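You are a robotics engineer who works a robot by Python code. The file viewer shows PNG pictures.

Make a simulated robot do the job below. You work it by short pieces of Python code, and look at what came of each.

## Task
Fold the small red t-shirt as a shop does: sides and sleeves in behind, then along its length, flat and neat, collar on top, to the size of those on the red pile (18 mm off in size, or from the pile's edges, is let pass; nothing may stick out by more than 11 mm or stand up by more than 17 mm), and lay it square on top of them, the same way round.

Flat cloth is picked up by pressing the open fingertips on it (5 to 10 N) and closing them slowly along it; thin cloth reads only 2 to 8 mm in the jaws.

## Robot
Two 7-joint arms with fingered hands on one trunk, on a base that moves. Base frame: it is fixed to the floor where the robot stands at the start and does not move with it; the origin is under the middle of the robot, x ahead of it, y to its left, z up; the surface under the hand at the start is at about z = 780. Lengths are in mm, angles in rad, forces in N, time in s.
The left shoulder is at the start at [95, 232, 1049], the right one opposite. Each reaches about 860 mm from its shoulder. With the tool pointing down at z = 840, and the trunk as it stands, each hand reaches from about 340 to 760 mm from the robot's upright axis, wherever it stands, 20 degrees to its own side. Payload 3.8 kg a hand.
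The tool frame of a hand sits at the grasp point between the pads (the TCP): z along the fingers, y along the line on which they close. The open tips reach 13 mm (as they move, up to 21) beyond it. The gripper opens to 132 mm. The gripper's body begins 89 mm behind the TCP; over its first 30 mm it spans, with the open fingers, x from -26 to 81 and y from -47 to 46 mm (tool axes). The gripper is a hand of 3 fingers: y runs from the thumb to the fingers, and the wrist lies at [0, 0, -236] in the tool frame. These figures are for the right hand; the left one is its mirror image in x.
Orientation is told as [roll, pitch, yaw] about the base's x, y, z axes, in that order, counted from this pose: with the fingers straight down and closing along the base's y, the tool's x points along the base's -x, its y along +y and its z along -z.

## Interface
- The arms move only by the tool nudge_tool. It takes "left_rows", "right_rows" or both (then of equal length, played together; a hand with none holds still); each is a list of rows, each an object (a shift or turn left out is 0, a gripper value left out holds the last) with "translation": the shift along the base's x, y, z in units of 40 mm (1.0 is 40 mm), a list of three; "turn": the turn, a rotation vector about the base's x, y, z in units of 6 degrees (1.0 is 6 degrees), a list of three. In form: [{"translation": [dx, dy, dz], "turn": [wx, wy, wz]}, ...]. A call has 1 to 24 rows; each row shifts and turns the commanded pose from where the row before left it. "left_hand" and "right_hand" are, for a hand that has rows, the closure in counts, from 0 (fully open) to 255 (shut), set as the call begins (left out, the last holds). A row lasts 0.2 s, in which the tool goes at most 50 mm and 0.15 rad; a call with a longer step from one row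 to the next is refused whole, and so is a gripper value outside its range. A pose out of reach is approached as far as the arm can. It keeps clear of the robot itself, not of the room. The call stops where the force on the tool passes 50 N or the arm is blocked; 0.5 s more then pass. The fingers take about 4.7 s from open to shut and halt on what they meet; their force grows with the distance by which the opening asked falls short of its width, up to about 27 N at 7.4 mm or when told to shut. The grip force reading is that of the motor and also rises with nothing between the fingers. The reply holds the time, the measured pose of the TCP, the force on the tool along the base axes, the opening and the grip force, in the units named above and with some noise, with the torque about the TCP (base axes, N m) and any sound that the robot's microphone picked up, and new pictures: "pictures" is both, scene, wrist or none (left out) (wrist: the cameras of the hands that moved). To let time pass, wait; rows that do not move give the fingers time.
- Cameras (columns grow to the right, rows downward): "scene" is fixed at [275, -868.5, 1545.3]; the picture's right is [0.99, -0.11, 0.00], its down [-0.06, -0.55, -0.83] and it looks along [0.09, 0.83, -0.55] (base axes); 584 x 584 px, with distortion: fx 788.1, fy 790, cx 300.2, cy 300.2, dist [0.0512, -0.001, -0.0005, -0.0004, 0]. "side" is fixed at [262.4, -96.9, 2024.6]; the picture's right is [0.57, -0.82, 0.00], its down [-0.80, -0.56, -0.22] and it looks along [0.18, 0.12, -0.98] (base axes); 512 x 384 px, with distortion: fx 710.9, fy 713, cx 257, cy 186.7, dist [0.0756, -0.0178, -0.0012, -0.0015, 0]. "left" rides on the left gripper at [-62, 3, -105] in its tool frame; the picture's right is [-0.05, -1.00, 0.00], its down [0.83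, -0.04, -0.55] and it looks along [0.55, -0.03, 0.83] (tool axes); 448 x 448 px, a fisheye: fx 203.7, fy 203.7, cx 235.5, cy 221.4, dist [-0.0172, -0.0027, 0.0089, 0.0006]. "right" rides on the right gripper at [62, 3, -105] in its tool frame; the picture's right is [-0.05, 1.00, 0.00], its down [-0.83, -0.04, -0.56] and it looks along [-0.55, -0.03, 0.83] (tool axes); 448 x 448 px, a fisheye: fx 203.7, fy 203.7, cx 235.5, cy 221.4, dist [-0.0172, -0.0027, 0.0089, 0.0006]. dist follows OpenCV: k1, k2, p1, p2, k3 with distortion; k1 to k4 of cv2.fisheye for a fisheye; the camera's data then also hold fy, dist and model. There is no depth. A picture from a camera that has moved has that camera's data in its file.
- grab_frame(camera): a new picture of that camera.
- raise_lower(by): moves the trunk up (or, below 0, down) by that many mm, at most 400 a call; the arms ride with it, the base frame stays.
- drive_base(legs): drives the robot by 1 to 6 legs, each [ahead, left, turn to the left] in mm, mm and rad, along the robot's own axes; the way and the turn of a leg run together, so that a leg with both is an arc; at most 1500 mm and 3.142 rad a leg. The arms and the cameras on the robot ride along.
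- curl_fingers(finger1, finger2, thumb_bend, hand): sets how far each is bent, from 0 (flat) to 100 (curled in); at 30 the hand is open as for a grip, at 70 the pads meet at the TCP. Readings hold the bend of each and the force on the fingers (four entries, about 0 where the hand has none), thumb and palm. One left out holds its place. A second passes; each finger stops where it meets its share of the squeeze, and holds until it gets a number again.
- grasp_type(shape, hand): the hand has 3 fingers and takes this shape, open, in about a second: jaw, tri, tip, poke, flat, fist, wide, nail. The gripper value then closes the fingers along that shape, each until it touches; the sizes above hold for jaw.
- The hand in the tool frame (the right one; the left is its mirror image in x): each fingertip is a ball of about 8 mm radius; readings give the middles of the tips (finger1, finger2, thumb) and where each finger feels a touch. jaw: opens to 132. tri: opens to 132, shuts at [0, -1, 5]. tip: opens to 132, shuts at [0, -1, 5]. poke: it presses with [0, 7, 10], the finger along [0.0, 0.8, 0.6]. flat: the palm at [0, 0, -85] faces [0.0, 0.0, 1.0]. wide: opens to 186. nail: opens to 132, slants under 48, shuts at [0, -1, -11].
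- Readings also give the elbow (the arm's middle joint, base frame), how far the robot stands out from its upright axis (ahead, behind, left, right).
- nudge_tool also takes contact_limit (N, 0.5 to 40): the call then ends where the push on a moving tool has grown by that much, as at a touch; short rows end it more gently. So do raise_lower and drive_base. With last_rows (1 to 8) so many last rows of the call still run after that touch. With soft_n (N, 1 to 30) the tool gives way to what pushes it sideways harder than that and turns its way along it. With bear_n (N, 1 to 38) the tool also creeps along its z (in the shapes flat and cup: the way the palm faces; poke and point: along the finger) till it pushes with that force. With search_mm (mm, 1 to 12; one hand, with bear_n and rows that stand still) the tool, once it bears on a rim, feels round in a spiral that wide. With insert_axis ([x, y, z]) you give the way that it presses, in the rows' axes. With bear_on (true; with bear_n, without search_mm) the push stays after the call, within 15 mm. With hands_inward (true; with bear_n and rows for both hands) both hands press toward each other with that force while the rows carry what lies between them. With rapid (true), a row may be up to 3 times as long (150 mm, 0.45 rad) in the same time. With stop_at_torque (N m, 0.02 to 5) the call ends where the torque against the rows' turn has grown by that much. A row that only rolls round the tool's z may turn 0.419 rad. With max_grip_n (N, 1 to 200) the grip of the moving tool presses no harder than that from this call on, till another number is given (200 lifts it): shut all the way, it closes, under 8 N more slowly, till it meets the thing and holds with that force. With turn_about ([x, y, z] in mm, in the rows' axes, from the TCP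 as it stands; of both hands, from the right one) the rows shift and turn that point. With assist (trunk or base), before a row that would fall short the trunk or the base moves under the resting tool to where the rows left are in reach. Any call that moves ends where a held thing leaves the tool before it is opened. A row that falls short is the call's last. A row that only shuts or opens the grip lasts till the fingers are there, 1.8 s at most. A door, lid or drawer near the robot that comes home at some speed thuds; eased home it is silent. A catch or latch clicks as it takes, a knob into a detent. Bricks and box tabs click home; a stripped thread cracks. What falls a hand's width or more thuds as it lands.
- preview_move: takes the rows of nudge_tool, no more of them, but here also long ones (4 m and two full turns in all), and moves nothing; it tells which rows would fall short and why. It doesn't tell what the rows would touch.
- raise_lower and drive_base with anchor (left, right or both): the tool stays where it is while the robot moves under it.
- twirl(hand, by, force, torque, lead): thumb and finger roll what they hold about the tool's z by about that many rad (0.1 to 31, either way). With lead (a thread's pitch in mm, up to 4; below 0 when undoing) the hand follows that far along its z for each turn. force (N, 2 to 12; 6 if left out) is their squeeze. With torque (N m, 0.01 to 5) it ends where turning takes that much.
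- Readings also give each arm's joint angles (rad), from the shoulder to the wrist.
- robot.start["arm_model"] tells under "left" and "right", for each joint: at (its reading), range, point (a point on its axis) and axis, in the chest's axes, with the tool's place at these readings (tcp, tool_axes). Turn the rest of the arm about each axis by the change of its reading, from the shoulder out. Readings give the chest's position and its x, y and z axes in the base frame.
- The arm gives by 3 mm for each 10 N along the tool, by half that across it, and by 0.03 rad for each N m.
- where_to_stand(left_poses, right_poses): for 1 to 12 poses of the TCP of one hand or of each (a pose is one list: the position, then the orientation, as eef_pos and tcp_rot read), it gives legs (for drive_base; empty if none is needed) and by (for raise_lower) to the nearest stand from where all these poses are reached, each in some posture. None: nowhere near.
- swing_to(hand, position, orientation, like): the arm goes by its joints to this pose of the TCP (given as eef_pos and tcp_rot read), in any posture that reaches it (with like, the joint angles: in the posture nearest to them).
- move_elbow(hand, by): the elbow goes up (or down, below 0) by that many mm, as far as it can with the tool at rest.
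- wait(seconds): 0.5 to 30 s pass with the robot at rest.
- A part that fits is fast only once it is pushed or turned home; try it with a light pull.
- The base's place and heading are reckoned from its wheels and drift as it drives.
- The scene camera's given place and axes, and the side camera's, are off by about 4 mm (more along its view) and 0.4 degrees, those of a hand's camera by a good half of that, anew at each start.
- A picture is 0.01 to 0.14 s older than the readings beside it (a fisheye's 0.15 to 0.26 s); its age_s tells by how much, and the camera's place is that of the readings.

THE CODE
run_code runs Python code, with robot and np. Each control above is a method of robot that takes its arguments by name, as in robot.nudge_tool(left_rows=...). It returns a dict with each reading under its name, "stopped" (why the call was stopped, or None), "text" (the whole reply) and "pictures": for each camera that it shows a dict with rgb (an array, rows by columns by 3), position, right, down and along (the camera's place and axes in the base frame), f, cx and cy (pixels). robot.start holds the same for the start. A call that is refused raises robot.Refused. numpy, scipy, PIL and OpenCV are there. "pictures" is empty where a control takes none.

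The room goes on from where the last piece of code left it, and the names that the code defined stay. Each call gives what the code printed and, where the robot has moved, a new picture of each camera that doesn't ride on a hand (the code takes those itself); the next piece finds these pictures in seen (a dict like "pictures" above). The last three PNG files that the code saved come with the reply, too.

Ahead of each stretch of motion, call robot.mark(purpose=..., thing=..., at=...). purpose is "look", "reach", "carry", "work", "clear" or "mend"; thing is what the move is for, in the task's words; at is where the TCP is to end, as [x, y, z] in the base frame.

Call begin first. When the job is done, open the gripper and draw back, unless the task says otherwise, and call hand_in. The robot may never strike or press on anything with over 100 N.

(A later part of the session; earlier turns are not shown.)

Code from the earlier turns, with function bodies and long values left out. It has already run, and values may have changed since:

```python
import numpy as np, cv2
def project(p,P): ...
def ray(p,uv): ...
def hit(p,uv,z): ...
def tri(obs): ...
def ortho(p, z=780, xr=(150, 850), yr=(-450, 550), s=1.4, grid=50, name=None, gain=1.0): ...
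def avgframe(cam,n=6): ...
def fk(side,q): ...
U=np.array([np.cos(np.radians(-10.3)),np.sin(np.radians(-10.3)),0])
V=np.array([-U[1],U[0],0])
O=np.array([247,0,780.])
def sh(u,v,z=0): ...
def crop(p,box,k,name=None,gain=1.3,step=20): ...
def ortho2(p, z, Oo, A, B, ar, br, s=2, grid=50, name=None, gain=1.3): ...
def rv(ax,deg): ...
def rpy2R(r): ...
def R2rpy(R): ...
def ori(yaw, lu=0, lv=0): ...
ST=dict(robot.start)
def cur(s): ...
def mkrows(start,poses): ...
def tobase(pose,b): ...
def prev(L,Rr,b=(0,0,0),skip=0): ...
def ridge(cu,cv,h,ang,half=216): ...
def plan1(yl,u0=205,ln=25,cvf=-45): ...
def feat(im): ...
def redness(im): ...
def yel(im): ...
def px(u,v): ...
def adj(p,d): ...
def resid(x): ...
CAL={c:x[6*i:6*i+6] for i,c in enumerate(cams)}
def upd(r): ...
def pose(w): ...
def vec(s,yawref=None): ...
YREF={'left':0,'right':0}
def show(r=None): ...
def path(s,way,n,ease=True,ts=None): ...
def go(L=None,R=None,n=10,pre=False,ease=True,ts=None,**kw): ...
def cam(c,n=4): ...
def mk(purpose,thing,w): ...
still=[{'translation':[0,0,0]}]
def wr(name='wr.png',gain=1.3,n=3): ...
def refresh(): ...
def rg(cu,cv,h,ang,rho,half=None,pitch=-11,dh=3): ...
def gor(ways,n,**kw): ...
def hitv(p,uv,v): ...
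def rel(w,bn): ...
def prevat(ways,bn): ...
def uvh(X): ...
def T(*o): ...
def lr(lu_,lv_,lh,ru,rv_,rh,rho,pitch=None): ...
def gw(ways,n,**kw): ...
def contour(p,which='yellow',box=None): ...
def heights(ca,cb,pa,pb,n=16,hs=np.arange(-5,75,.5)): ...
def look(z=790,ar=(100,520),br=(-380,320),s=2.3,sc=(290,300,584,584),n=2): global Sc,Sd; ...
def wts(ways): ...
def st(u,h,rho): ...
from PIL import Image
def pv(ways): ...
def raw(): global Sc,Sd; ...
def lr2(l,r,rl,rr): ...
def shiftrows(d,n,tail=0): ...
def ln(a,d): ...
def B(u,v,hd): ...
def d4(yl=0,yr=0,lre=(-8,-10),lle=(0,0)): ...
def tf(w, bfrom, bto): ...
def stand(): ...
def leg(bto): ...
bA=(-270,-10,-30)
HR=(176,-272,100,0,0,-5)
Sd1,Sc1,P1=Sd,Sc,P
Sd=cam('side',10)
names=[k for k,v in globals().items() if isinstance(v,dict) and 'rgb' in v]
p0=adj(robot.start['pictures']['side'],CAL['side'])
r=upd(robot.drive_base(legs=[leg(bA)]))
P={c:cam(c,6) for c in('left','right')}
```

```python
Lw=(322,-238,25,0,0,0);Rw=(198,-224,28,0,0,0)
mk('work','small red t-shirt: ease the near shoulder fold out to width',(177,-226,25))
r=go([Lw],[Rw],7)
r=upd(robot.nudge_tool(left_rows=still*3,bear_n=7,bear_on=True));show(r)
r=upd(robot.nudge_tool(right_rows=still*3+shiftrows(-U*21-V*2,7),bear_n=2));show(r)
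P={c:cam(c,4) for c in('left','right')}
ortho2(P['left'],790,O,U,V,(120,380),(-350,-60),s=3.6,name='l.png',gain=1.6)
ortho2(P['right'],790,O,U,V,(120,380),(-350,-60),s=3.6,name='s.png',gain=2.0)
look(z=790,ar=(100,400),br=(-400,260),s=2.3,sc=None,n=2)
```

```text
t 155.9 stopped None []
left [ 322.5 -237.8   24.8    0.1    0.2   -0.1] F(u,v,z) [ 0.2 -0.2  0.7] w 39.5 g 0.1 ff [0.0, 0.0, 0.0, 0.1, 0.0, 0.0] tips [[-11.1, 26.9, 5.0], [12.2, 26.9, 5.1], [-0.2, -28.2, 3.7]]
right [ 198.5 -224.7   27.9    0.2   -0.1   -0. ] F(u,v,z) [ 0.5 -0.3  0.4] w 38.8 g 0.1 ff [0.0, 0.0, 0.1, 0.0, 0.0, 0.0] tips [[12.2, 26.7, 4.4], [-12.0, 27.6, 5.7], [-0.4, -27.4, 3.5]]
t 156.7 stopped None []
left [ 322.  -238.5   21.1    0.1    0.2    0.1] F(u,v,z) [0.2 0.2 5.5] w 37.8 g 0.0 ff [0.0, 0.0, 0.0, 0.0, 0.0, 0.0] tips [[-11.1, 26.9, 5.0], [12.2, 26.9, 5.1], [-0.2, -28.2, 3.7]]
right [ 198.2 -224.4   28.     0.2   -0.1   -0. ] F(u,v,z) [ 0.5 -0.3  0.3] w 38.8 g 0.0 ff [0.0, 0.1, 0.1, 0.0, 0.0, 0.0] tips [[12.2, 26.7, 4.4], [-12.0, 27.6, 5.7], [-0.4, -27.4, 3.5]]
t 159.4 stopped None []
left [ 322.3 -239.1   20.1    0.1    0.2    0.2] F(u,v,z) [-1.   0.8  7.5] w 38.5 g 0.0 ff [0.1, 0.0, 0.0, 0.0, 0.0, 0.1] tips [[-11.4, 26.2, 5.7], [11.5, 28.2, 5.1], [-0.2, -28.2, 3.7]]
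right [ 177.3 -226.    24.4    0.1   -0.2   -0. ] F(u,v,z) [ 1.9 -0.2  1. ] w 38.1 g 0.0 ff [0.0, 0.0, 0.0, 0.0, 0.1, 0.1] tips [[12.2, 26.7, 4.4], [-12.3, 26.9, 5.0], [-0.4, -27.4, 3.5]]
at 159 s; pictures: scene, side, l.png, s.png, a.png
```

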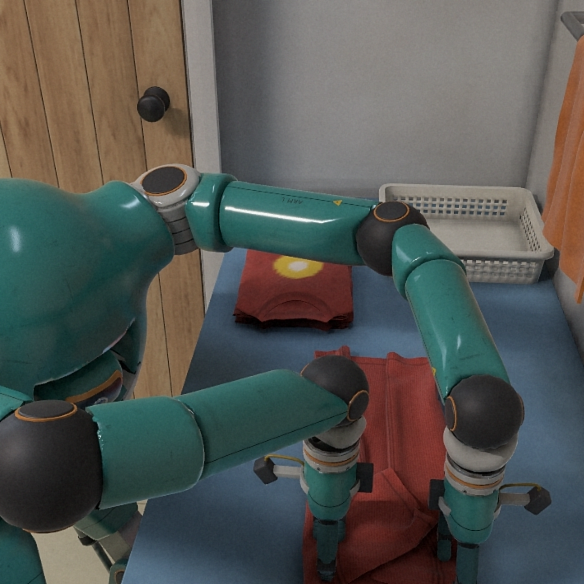

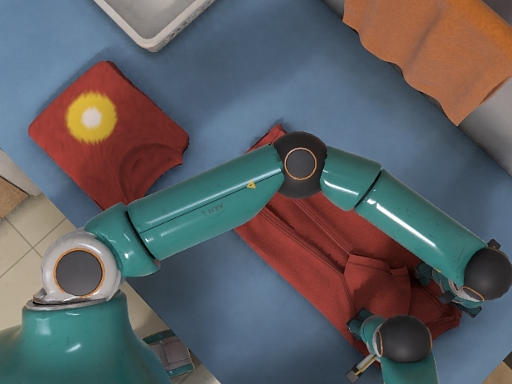

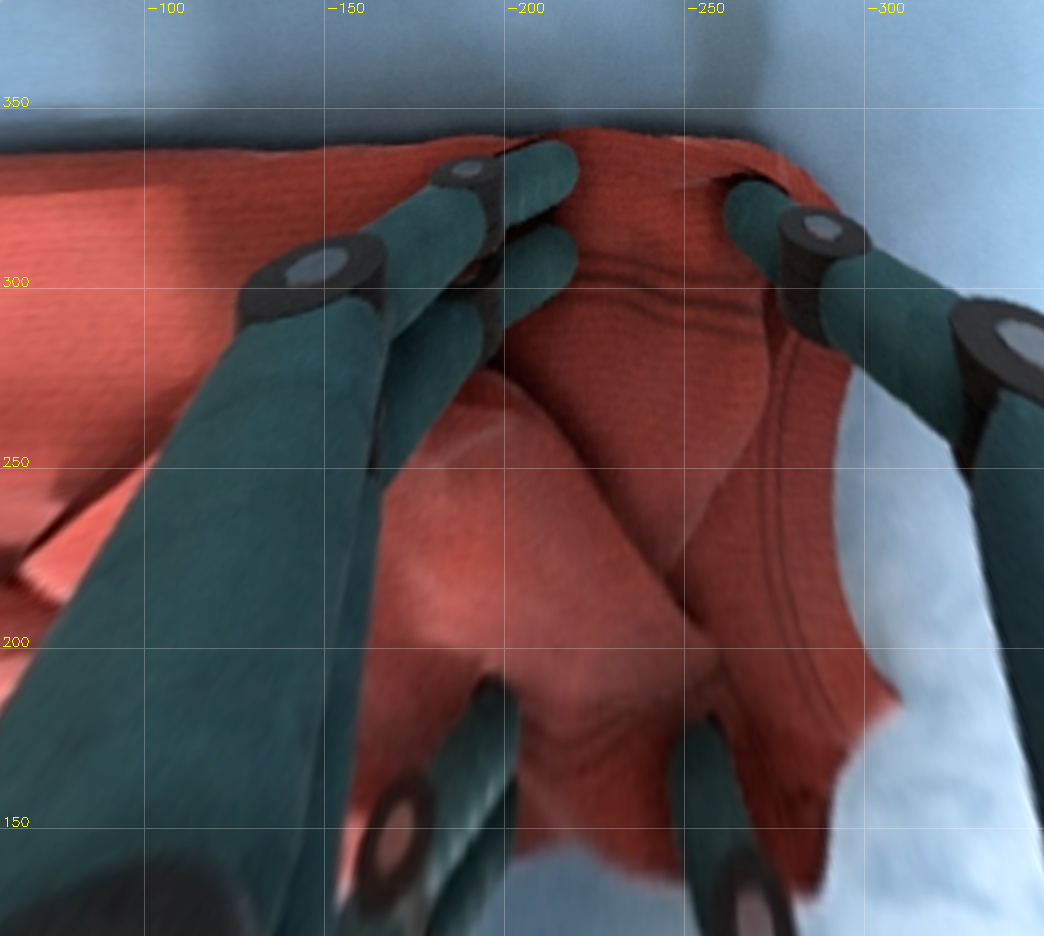

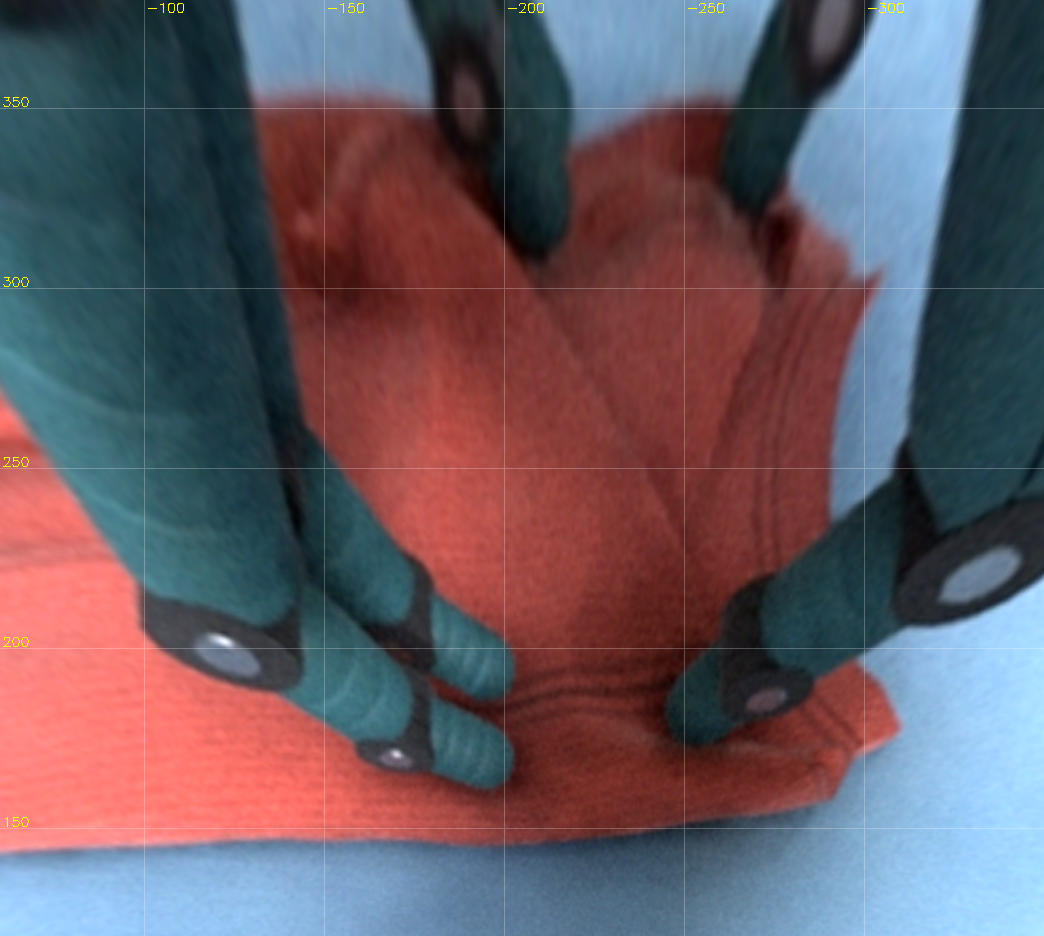

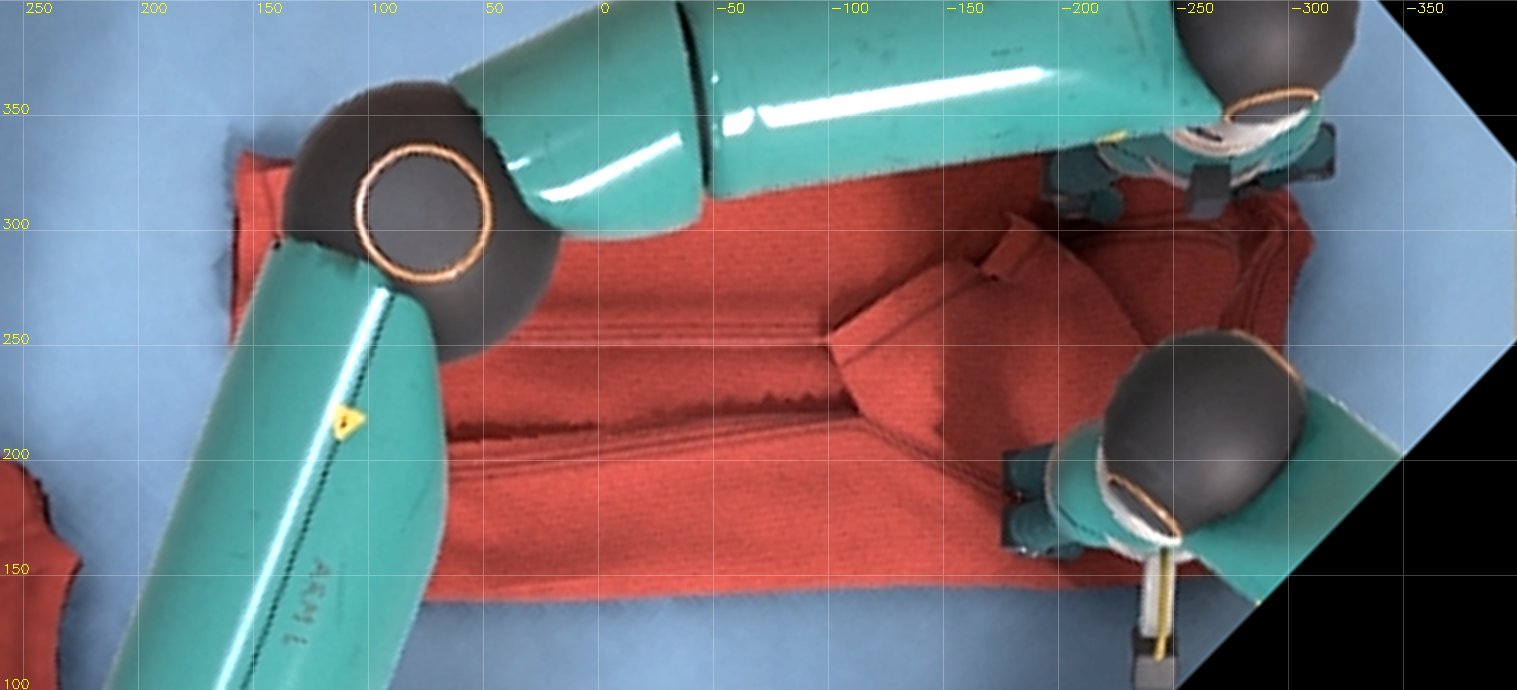

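```python
Lp=[(322,-236,55,0,0,0),(316,-120,95,0,0,0),(308,70,90,0,0,0),(306,130,58,0,0,0)]
Rp=[(177,-224,58,0,0,0),(174,-115,95,0,-1,0),(169,75,90,0,-3,0),(168,136,58,0,-3,0)]
ways=list(zip(Lp,Rp))+[((306,130,21,0,0,0),(168,136,21,0,-3,0)),((308,10,140,0,0,0),(170,10,140,0,-2,0)),((311,-55,192,0,0,0),(173,-55,192,0,0,0)),((316,-222,44,0,0,-10),(178,-222,44,0,0,-10)),((316,-300,44,0,0,-5),(178,-300,44,0,0,-5))]
pv(ways)
```

```text
['every row is in reach']
at 159 s; pictures: scene, side
```

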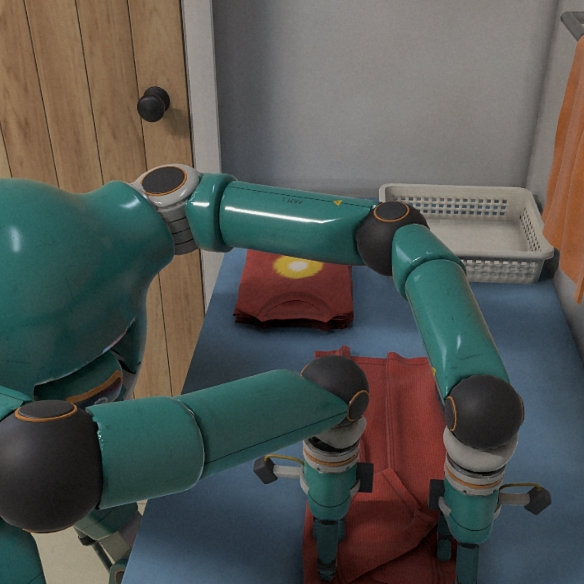

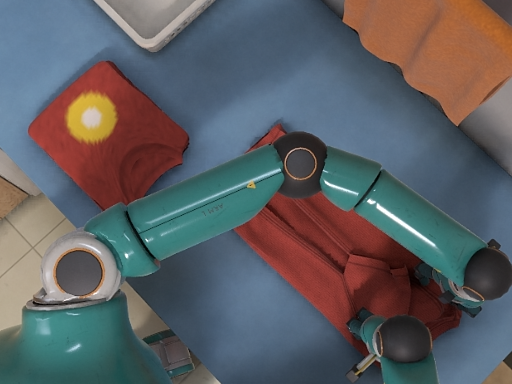

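```python
mk('reach','small red t-shirt: both hem corners',Rp[-1])
r=go(Lp,Rp,17,ts=[0.15,0.42,0.8,1],left_hand=169,right_hand=169)
P={c:cam(c,4) for c in('left','right')}
ortho2(P['left'],790,O,U,V,(110,380),(20,240),s=3.6,name='l.png',gain=1.6)
ortho2(P['right'],790,O,U,V,(110,380),(20,240),s=3.6,name='s.png',gain=2.0)
look(z=790,ar=(100,400),br=(-400,260),s=2.3,sc=None,n=4);Sd2=Sd
print(ST['left_elbow'],ST['left_joint angles'],ST['right_joint angles'])
```

```text
t 163.3 stopped None []
left [306.4 131.2  54.9   0.1  -0.2  -0. ] F(u,v,z) [-0.1 -0.1  0. ] w 43.8 g 0.0 ff [0.0, 0.0, 0.0, 0.0, 0.0, 0.0] tips [[-12.0, 29.8, 6.0], [12.3, 30.0, 5.0], [-0.3, -31.1, 3.2]]
right [167.4 135.6  57.1  -0.2  -2.6   0.3] F(u,v,z) [0.8 0.1 0.2] w 44.4 g 0.1 ff [0.1, 0.0, 0.0, 0.0, 0.0, 0.0] tips [[12.4, 30.4, 4.9], [-12.6, 31.4, 4.8], [0.2, -31.4, 3.7]]
[457.1, 347.0, 1120.0] [1.934, 1.881, -1.47, 2.039, -1.374, 1.386, -0.476] [2.573, -0.36, -1.506, 0.703, -1.169, 1.428, 2.623]
at 163 s; pictures: scene, side, l.png, s.png, a.png
```

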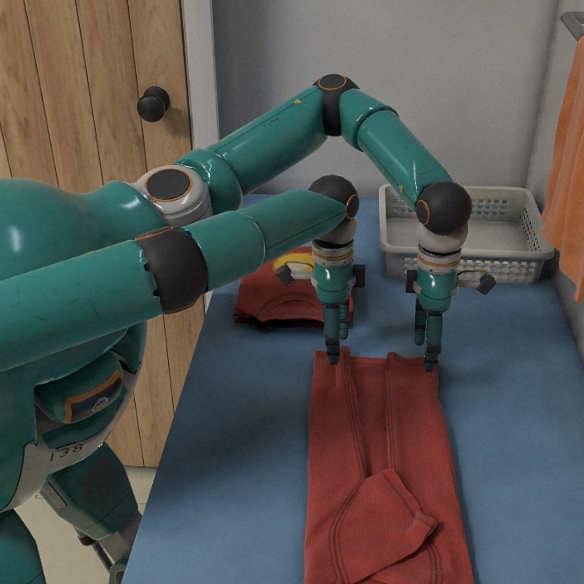

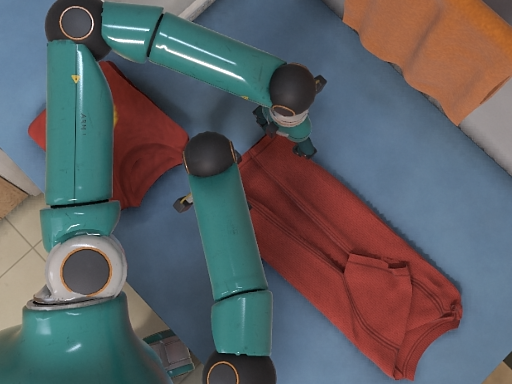

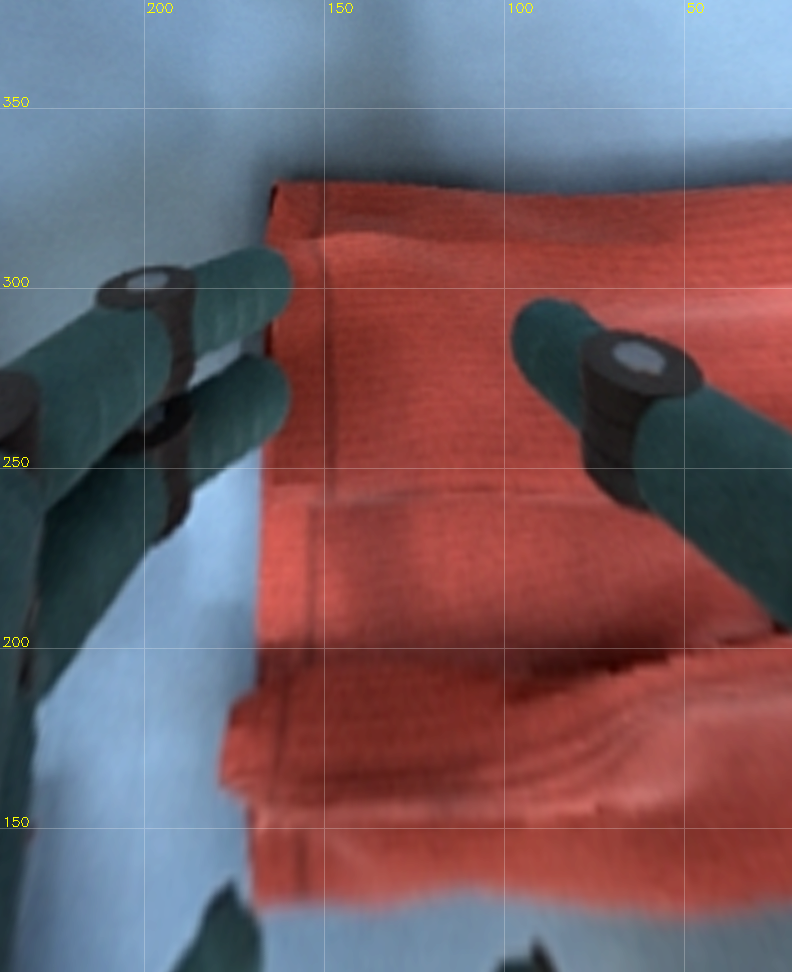

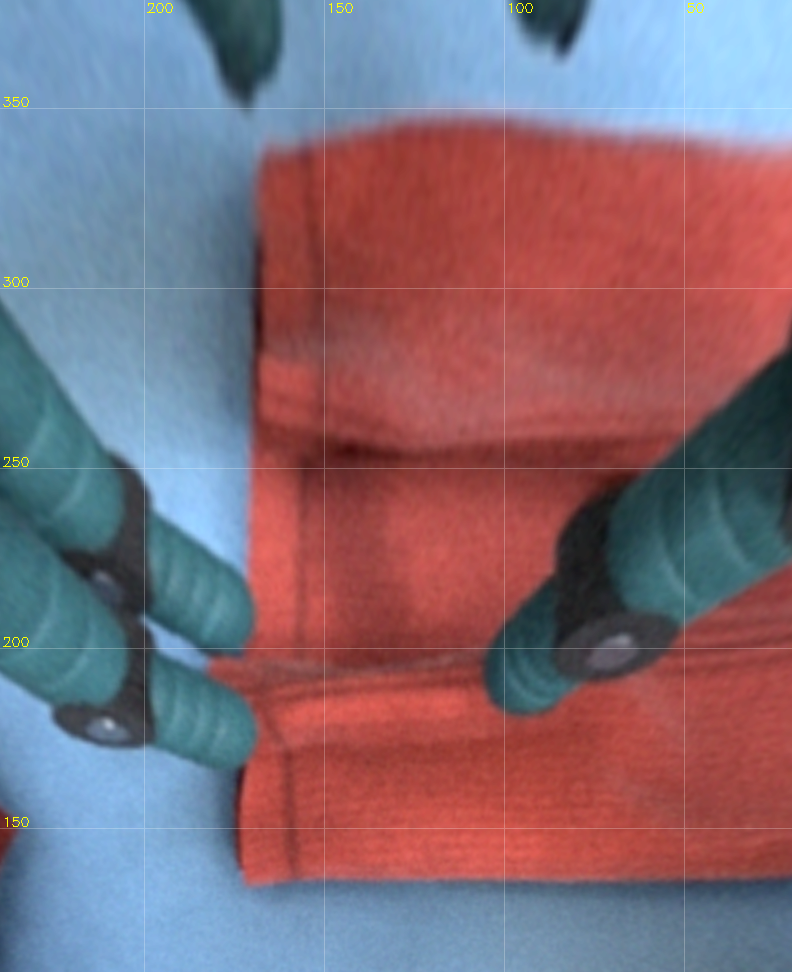

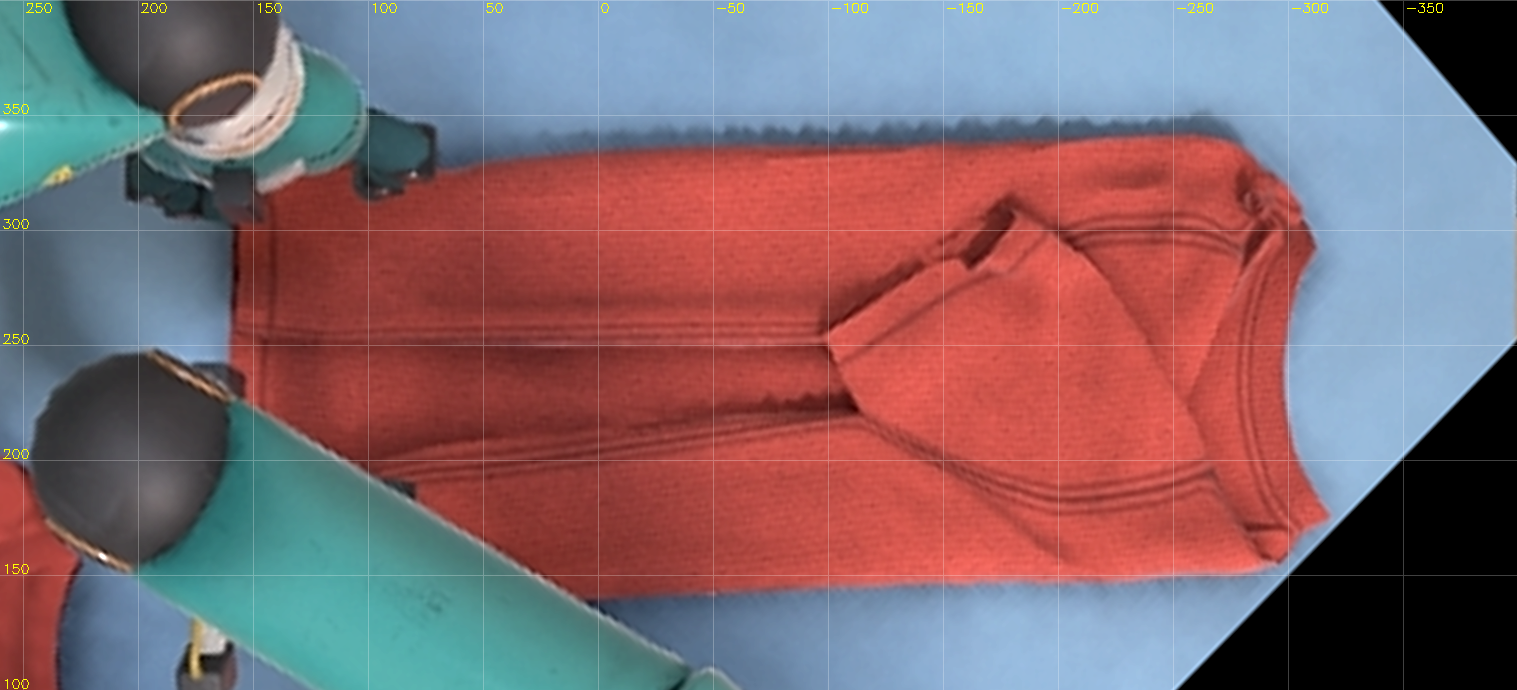

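```python
Lw=(302,128,22.5,0,0,0);Rw=(163,135,24.5,0,-2,0)
mk('reach','small red t-shirt: pinch both hem corners',Rw)
r=go([Lw],[Rw],5)
r=upd(robot.nudge_tool(left_rows=still*3,right_rows=still*3,bear_n=7));show(r)
r=upd(robot.nudge_tool(left_rows=shiftrows(-V*18,8,2),right_rows=shiftrows(-V*18,8,2),left_hand=255,right_hand=255,bear_n=7,max_grip_n=16));show(r)
P=wr()
def zoom2(P,name='l.png'):
    a=np.clip(P['left']['rgb'][140:280,165:325]*1.6,0,255).astype(np.uint8);b=np.clip(P['right']['rgb'][140:280,155:315]*2.1,0,255).astype(np.uint8)
    Image.fromarray(np.hstack([a,b])).resize((1760,770),Image.BICUBIC).save(name)
zoom2(P)
look(z=790,ar=(100,400),br=(-400,260),s=2.3,sc=None,n=2)
```

```text
t 164.6 stopped None []
left [302.1 128.2  22.5  -0.4  -0.1  -0.1] F(u,v,z) [0.3 0.3 1. ] w 43.8 g 0.1 ff [0.0, 0.0, 0.1, 0.0, 0.0, 0.1] tips [[-12.0, 29.8, 6.0], [12.3, 30.0, 5.0], [-0.3, -31.1, 3.2]]
right [163.8 135.2  24.8   0.1  -2.1  -0.1] F(u,v,z) [0.6 0.1 0.8] w 44.4 g 0.1 ff [0.1, 0.0, 0.1, 0.0, 0.0, 0.1] tips [[12.4, 30.4, 4.9], [-12.6, 31.4, 4.8], [0.2, -31.4, 3.7]]
t 165.8 stopped None []
left [302.2 128.   19.8  -0.3  -0.3  -0.2] F(u,v,z) [0.4 0.6 4.1] w 45.1 g 0.1 ff [0.0, 0.0, 0.0, 0.0, 0.0, 0.0] tips [[-12.1, 29.7, 5.3], [12.3, 30.0, 5.0], [-0.3, -31.1, 3.2]]
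right [163.7 135.4  22.    0.1  -2.2  -0.4] F(u,v,z) [0.3 0.6 6.4] w 44.8 g 0.1 ff [0.0, 0.0, 0.0, 0.1, 0.0, 0.0] tips [[12.4, 30.4, 4.9], [-12.1, 30.4, 4.8], [0.2, -31.4, 3.7]]
t 168.6 stopped None []
left [302.2 109.9  20.3  -0.3  -0.4  -0.2] F(u,v,z) [-0.6  0.6  5.5] w 3.1 g 16.2 ff [0.1, 0.0, 0.0, 0.1, 0.0, 0.0] tips [[-11.8, 11.1, 6.4], [11.8, 12.5, 5.3], [0.7, -10.0, 4.5]]
right [163.7 117.5  22.5   0.1  -2.3  -0.3] F(u,v,z) [0.8 0.8 7.3] w 2.4 g 16.0 ff [0.0, 0.1, 0.0, 0.0, 0.1, 0.0] tips [[12.4, 12.6, 5.0], [-11.5, 12.1, 6.3], [0.3, -9.1, 3.8]]
at 169 s; pictures: scene, side, wr.png, l.png, a.png
```

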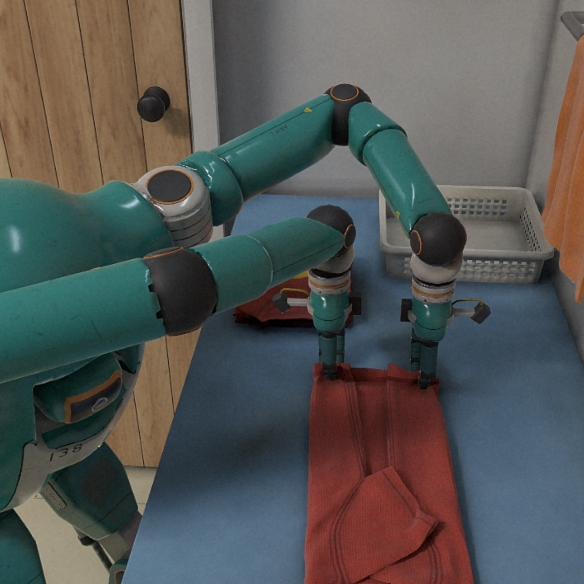

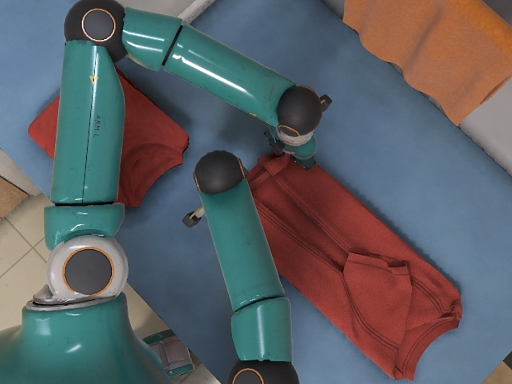

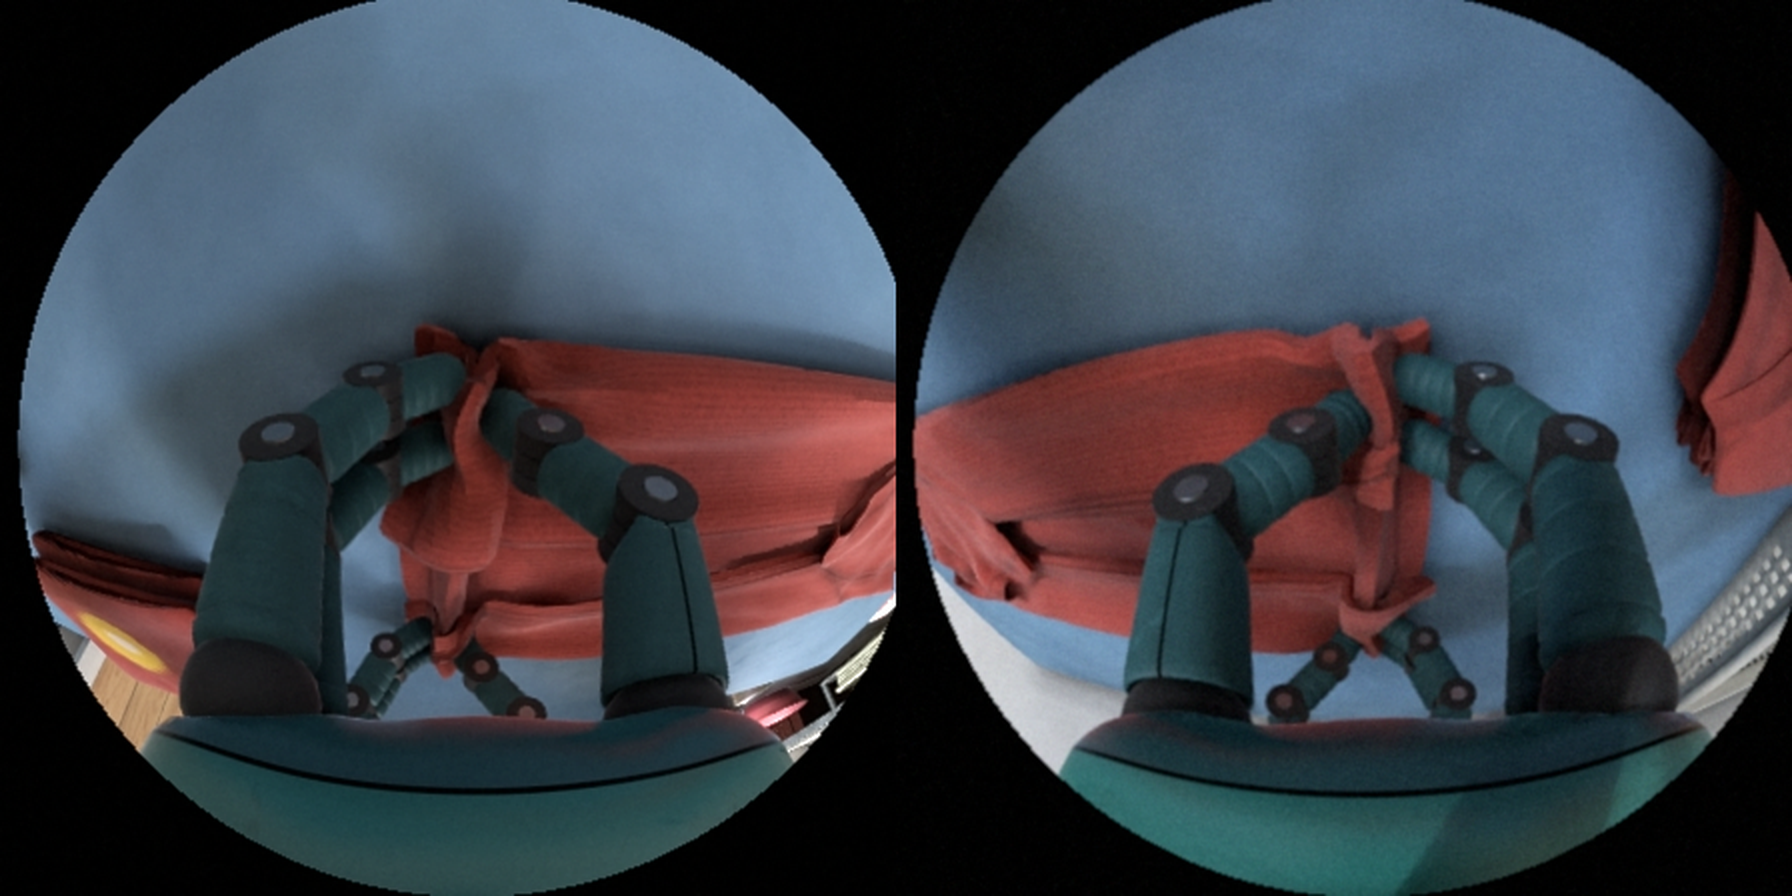

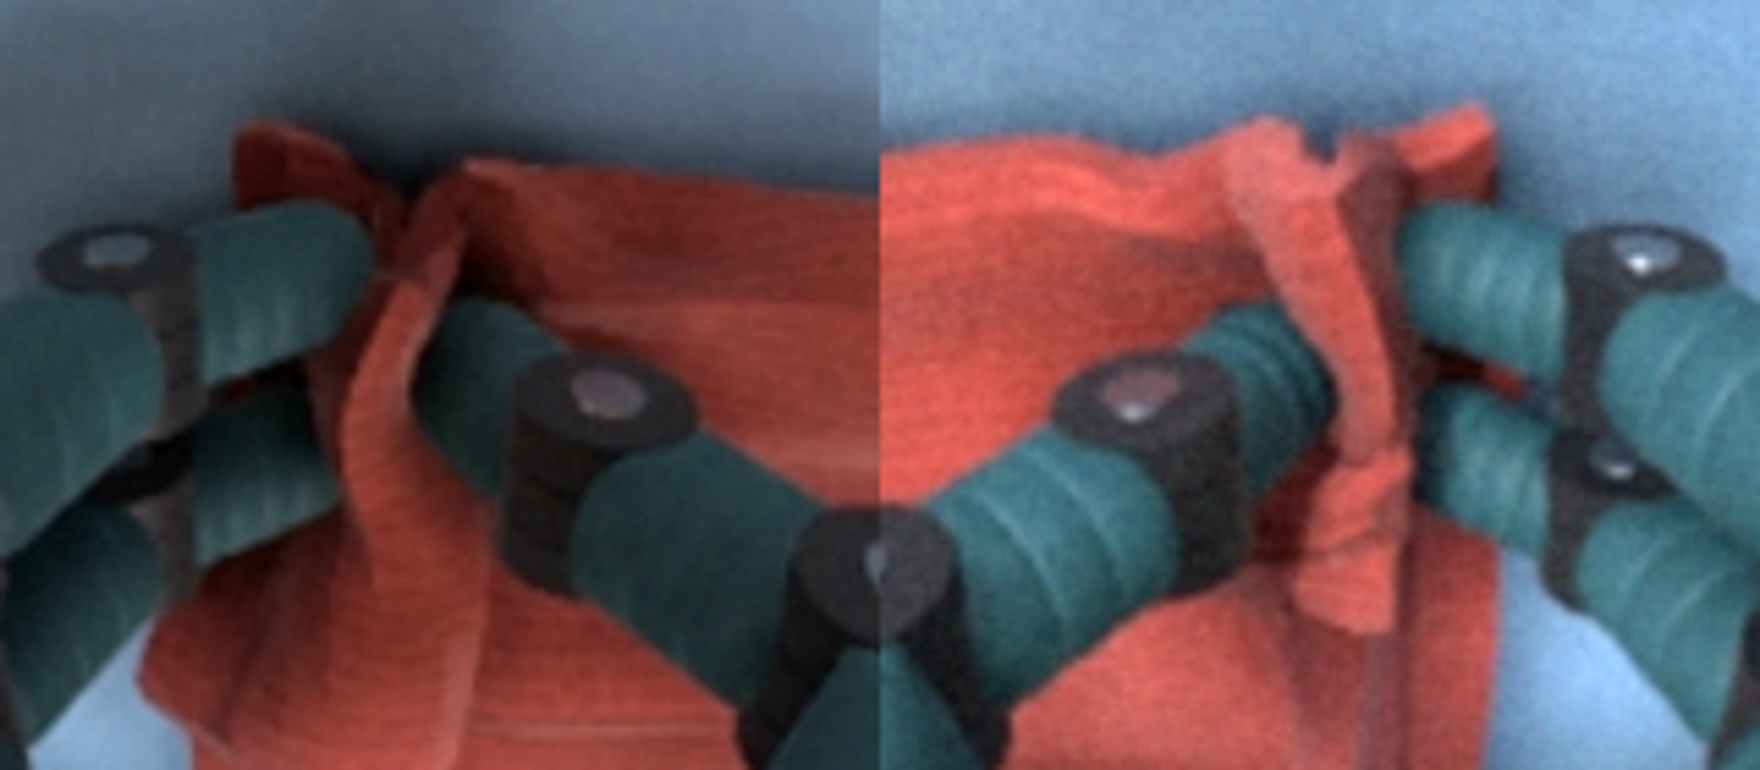

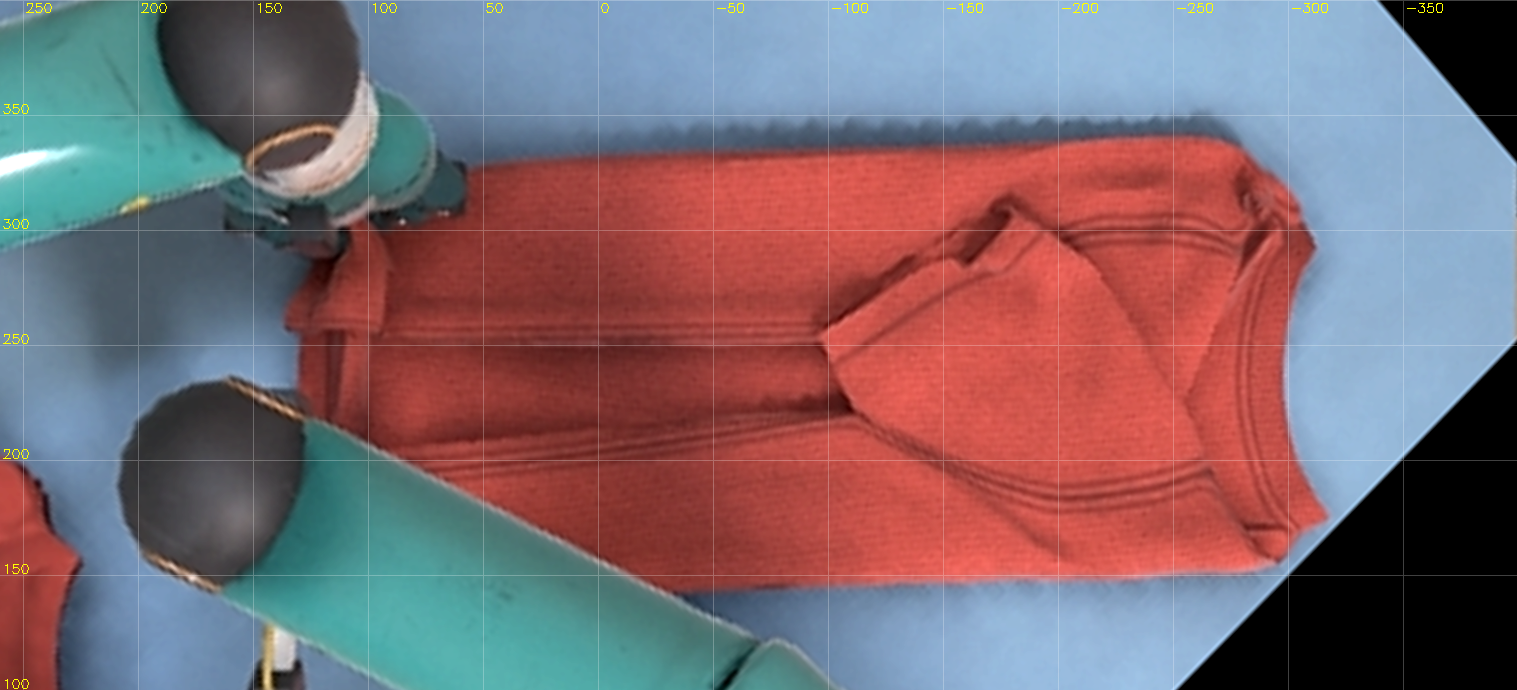

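```python
Lp=[(303,78,66,0,0,0),(306,8,140,0,0,0),(310,-56,186,0,0,0),(313,-125,146,0,0,-2),(316,-188,80,0,0,-4),(317,-214,50,0,0,-5)]
Rp=[(165,84,70,0,-2,0),(168,12,146,0,-1,0),(172,-56,192,0,0,0),(176,-128,150,0,0,-2),(178,-193,82,0,0,-4),(179,-220,51,0,0,-5)]
mk('work','small red t-shirt: fold it along its length',Rp[-1])
r=go(Lp,Rp,22,ts=[0.13,0.36,0.53,0.71,0.91,1])
P=wr()
look(z=797,ar=(100,400),br=(-400,260),s=2.3,sc=(250,380,520,584),n=2)
```

```text
t 173.8 stopped None []
left [ 316.5 -214.    47.     0.1    0.3   -4.7] F(u,v,z) [-0.4  0.   0.4] w 2.1 g 16.1 ff [0.0, 0.0, 0.0, 0.0, 0.1, 0.0] tips [[-12.4, 9.5, 5.3], [12.2, 10.5, 5.6], [-0.1, -8.9, 4.4]]
right [ 178.9 -220.9   47.3   -0.     0.3   -4.7] F(u,v,z) [0.8 0.  0.3] w 2.1 g 16.0 ff [0.0, 0.1, 0.0, 0.0, 0.0, 0.0] tips [[12.4, 12.6, 4.7], [-11.5, 12.1, 6.3], [0.4, -8.8, 4.6]]
at 174 s; pictures: scene, side, wr.png, a.png, s.png
```

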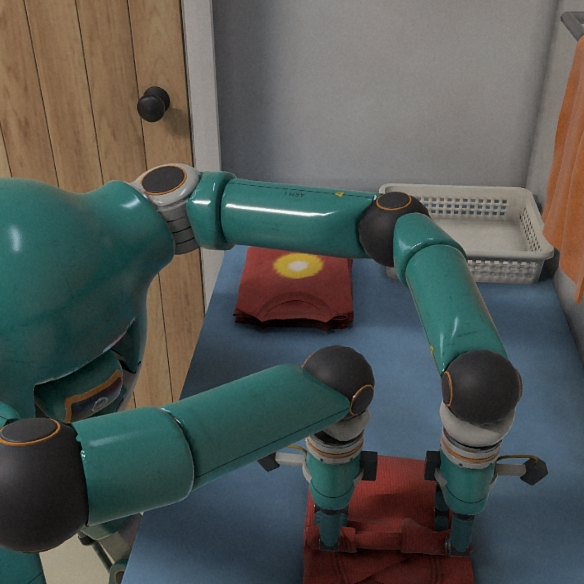

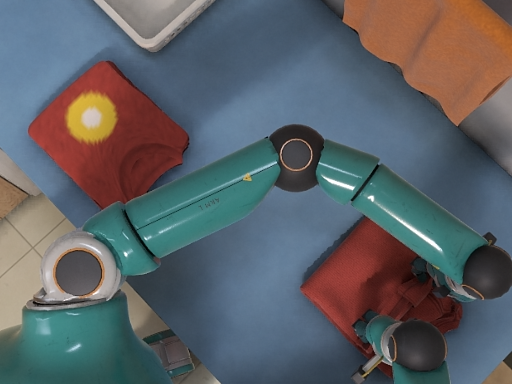

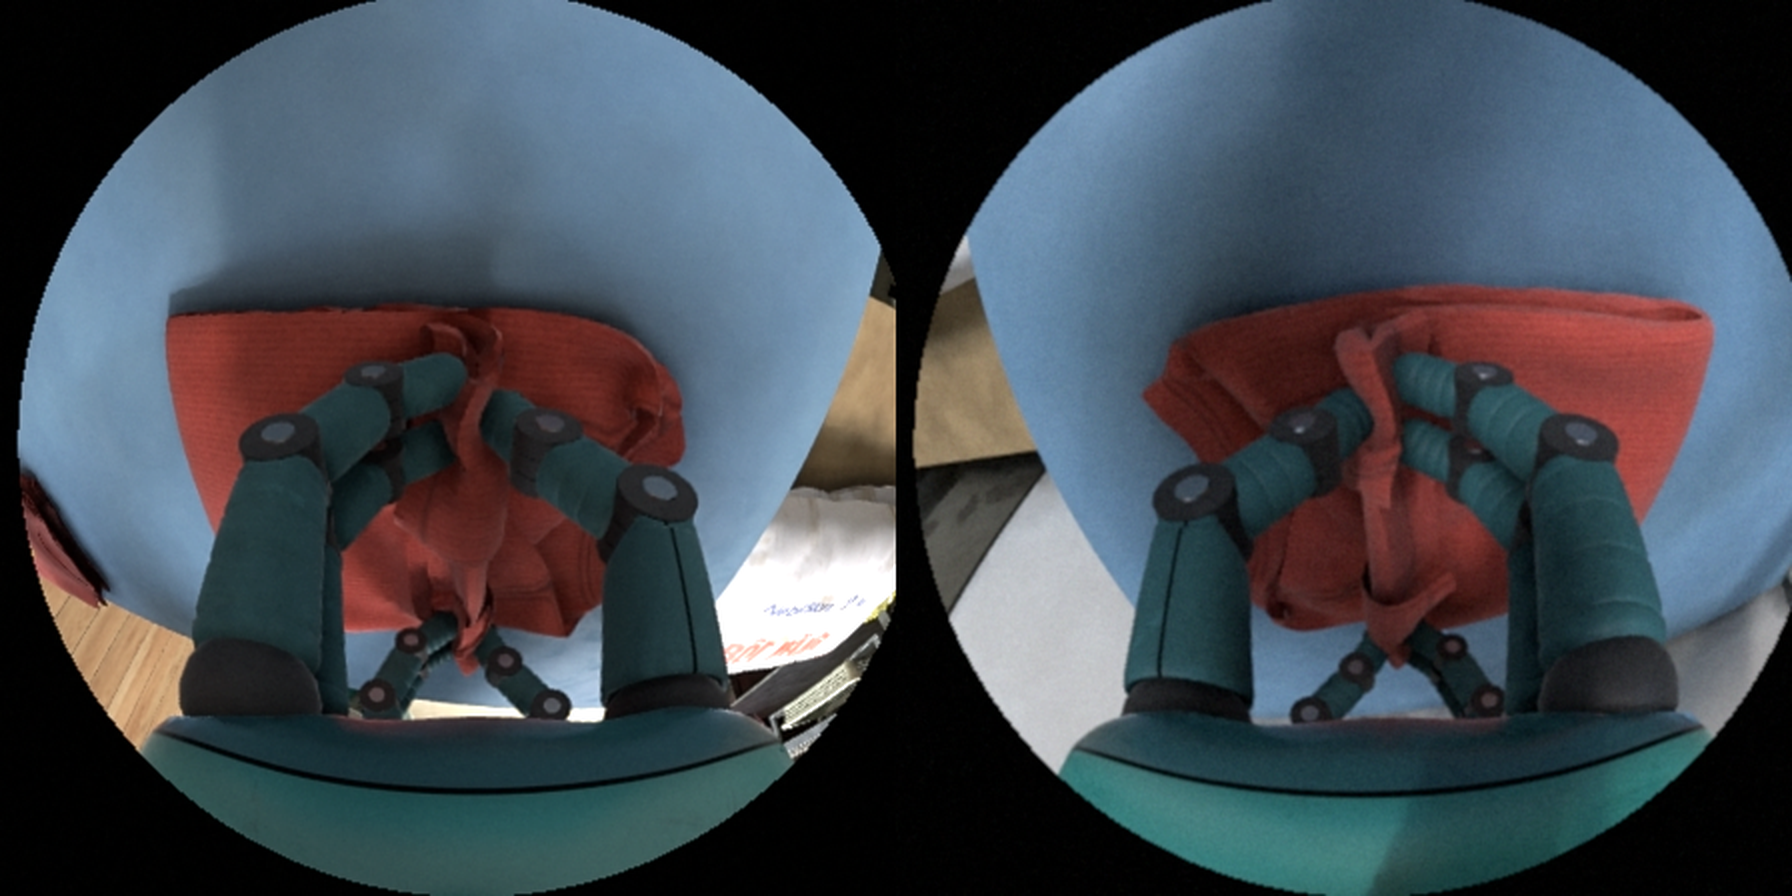

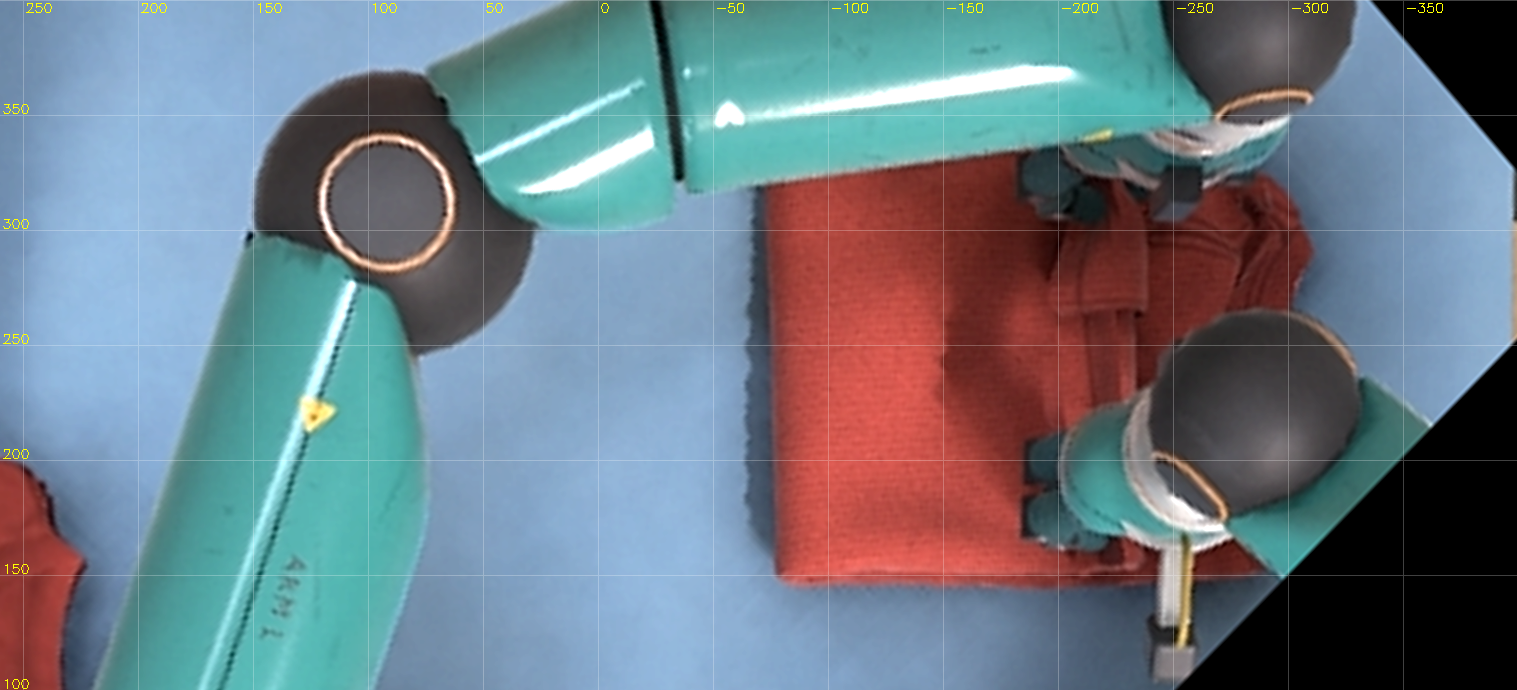

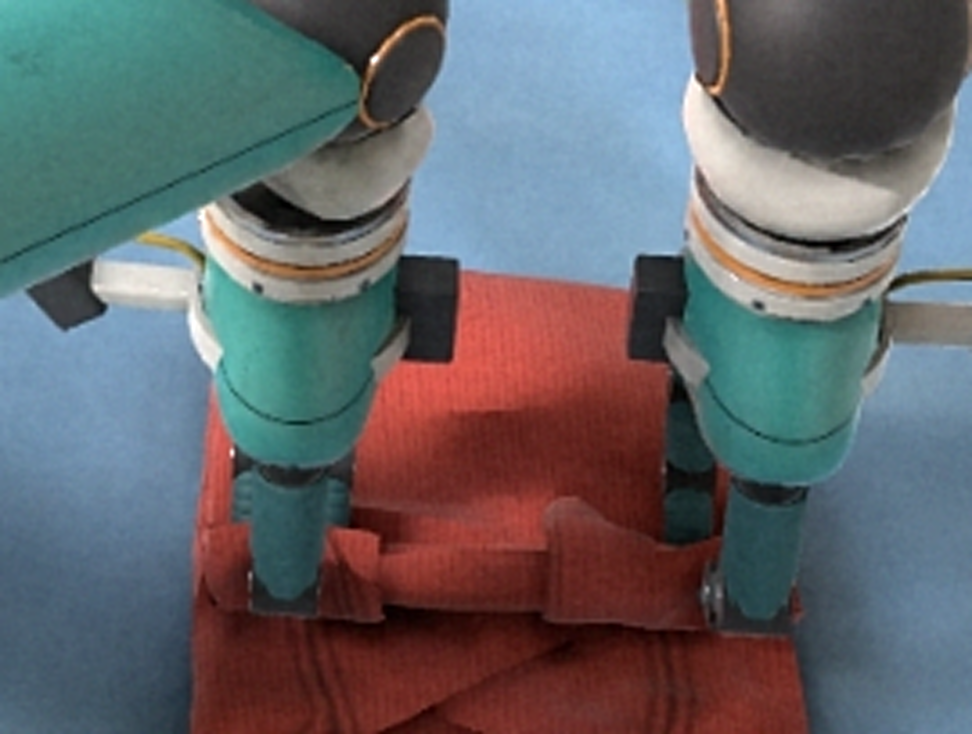

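```python
Lp=[(317,-236,46,0,0,3),(317,-303,45,0,0,8)]
Rp=[(179,-242,47,0,0,3),(179,-309,46,0,0,8)]
mk('clear','small red t-shirt: let go of the hem and sweep it flat',Rp[-1])
r=go(Lp,Rp,16,ts=[0.42,1],left_hand=169,right_hand=169)
P=wr()
look(z=800,ar=(100,400),br=(-400,0),s=3.3,sc=(250,420,520,584),n=2)
```

```text
t 177.5 stopped None []
left [ 317.5 -303.3   45.6    0.1   -0.1    7.5] F(u,v,z) [0.2 0.1 0.4] w 45.5 g 0.1 ff [0.0, 0.0, 0.1, 0.1, 0.1, 0.0] tips [[-12.2, 30.8, 5.4], [12.1, 30.1, 5.1], [-0.4, -31.9, 3.9]]
right [ 179.3 -308.8   46.3   -0.    -0.1    7.7] F(u,v,z) [ 0.6 -0.1  0.2] w 45.8 g 0.0 ff [0.0, 0.1, 0.0, 0.0, 0.0, 0.0] tips [[12.2, 31.5, 5.0], [-12.6, 31.2, 4.8], [0.2, -31.5, 4.6]]
at 178 s; pictures: scene, side, wr.png, a.png, s.png
```

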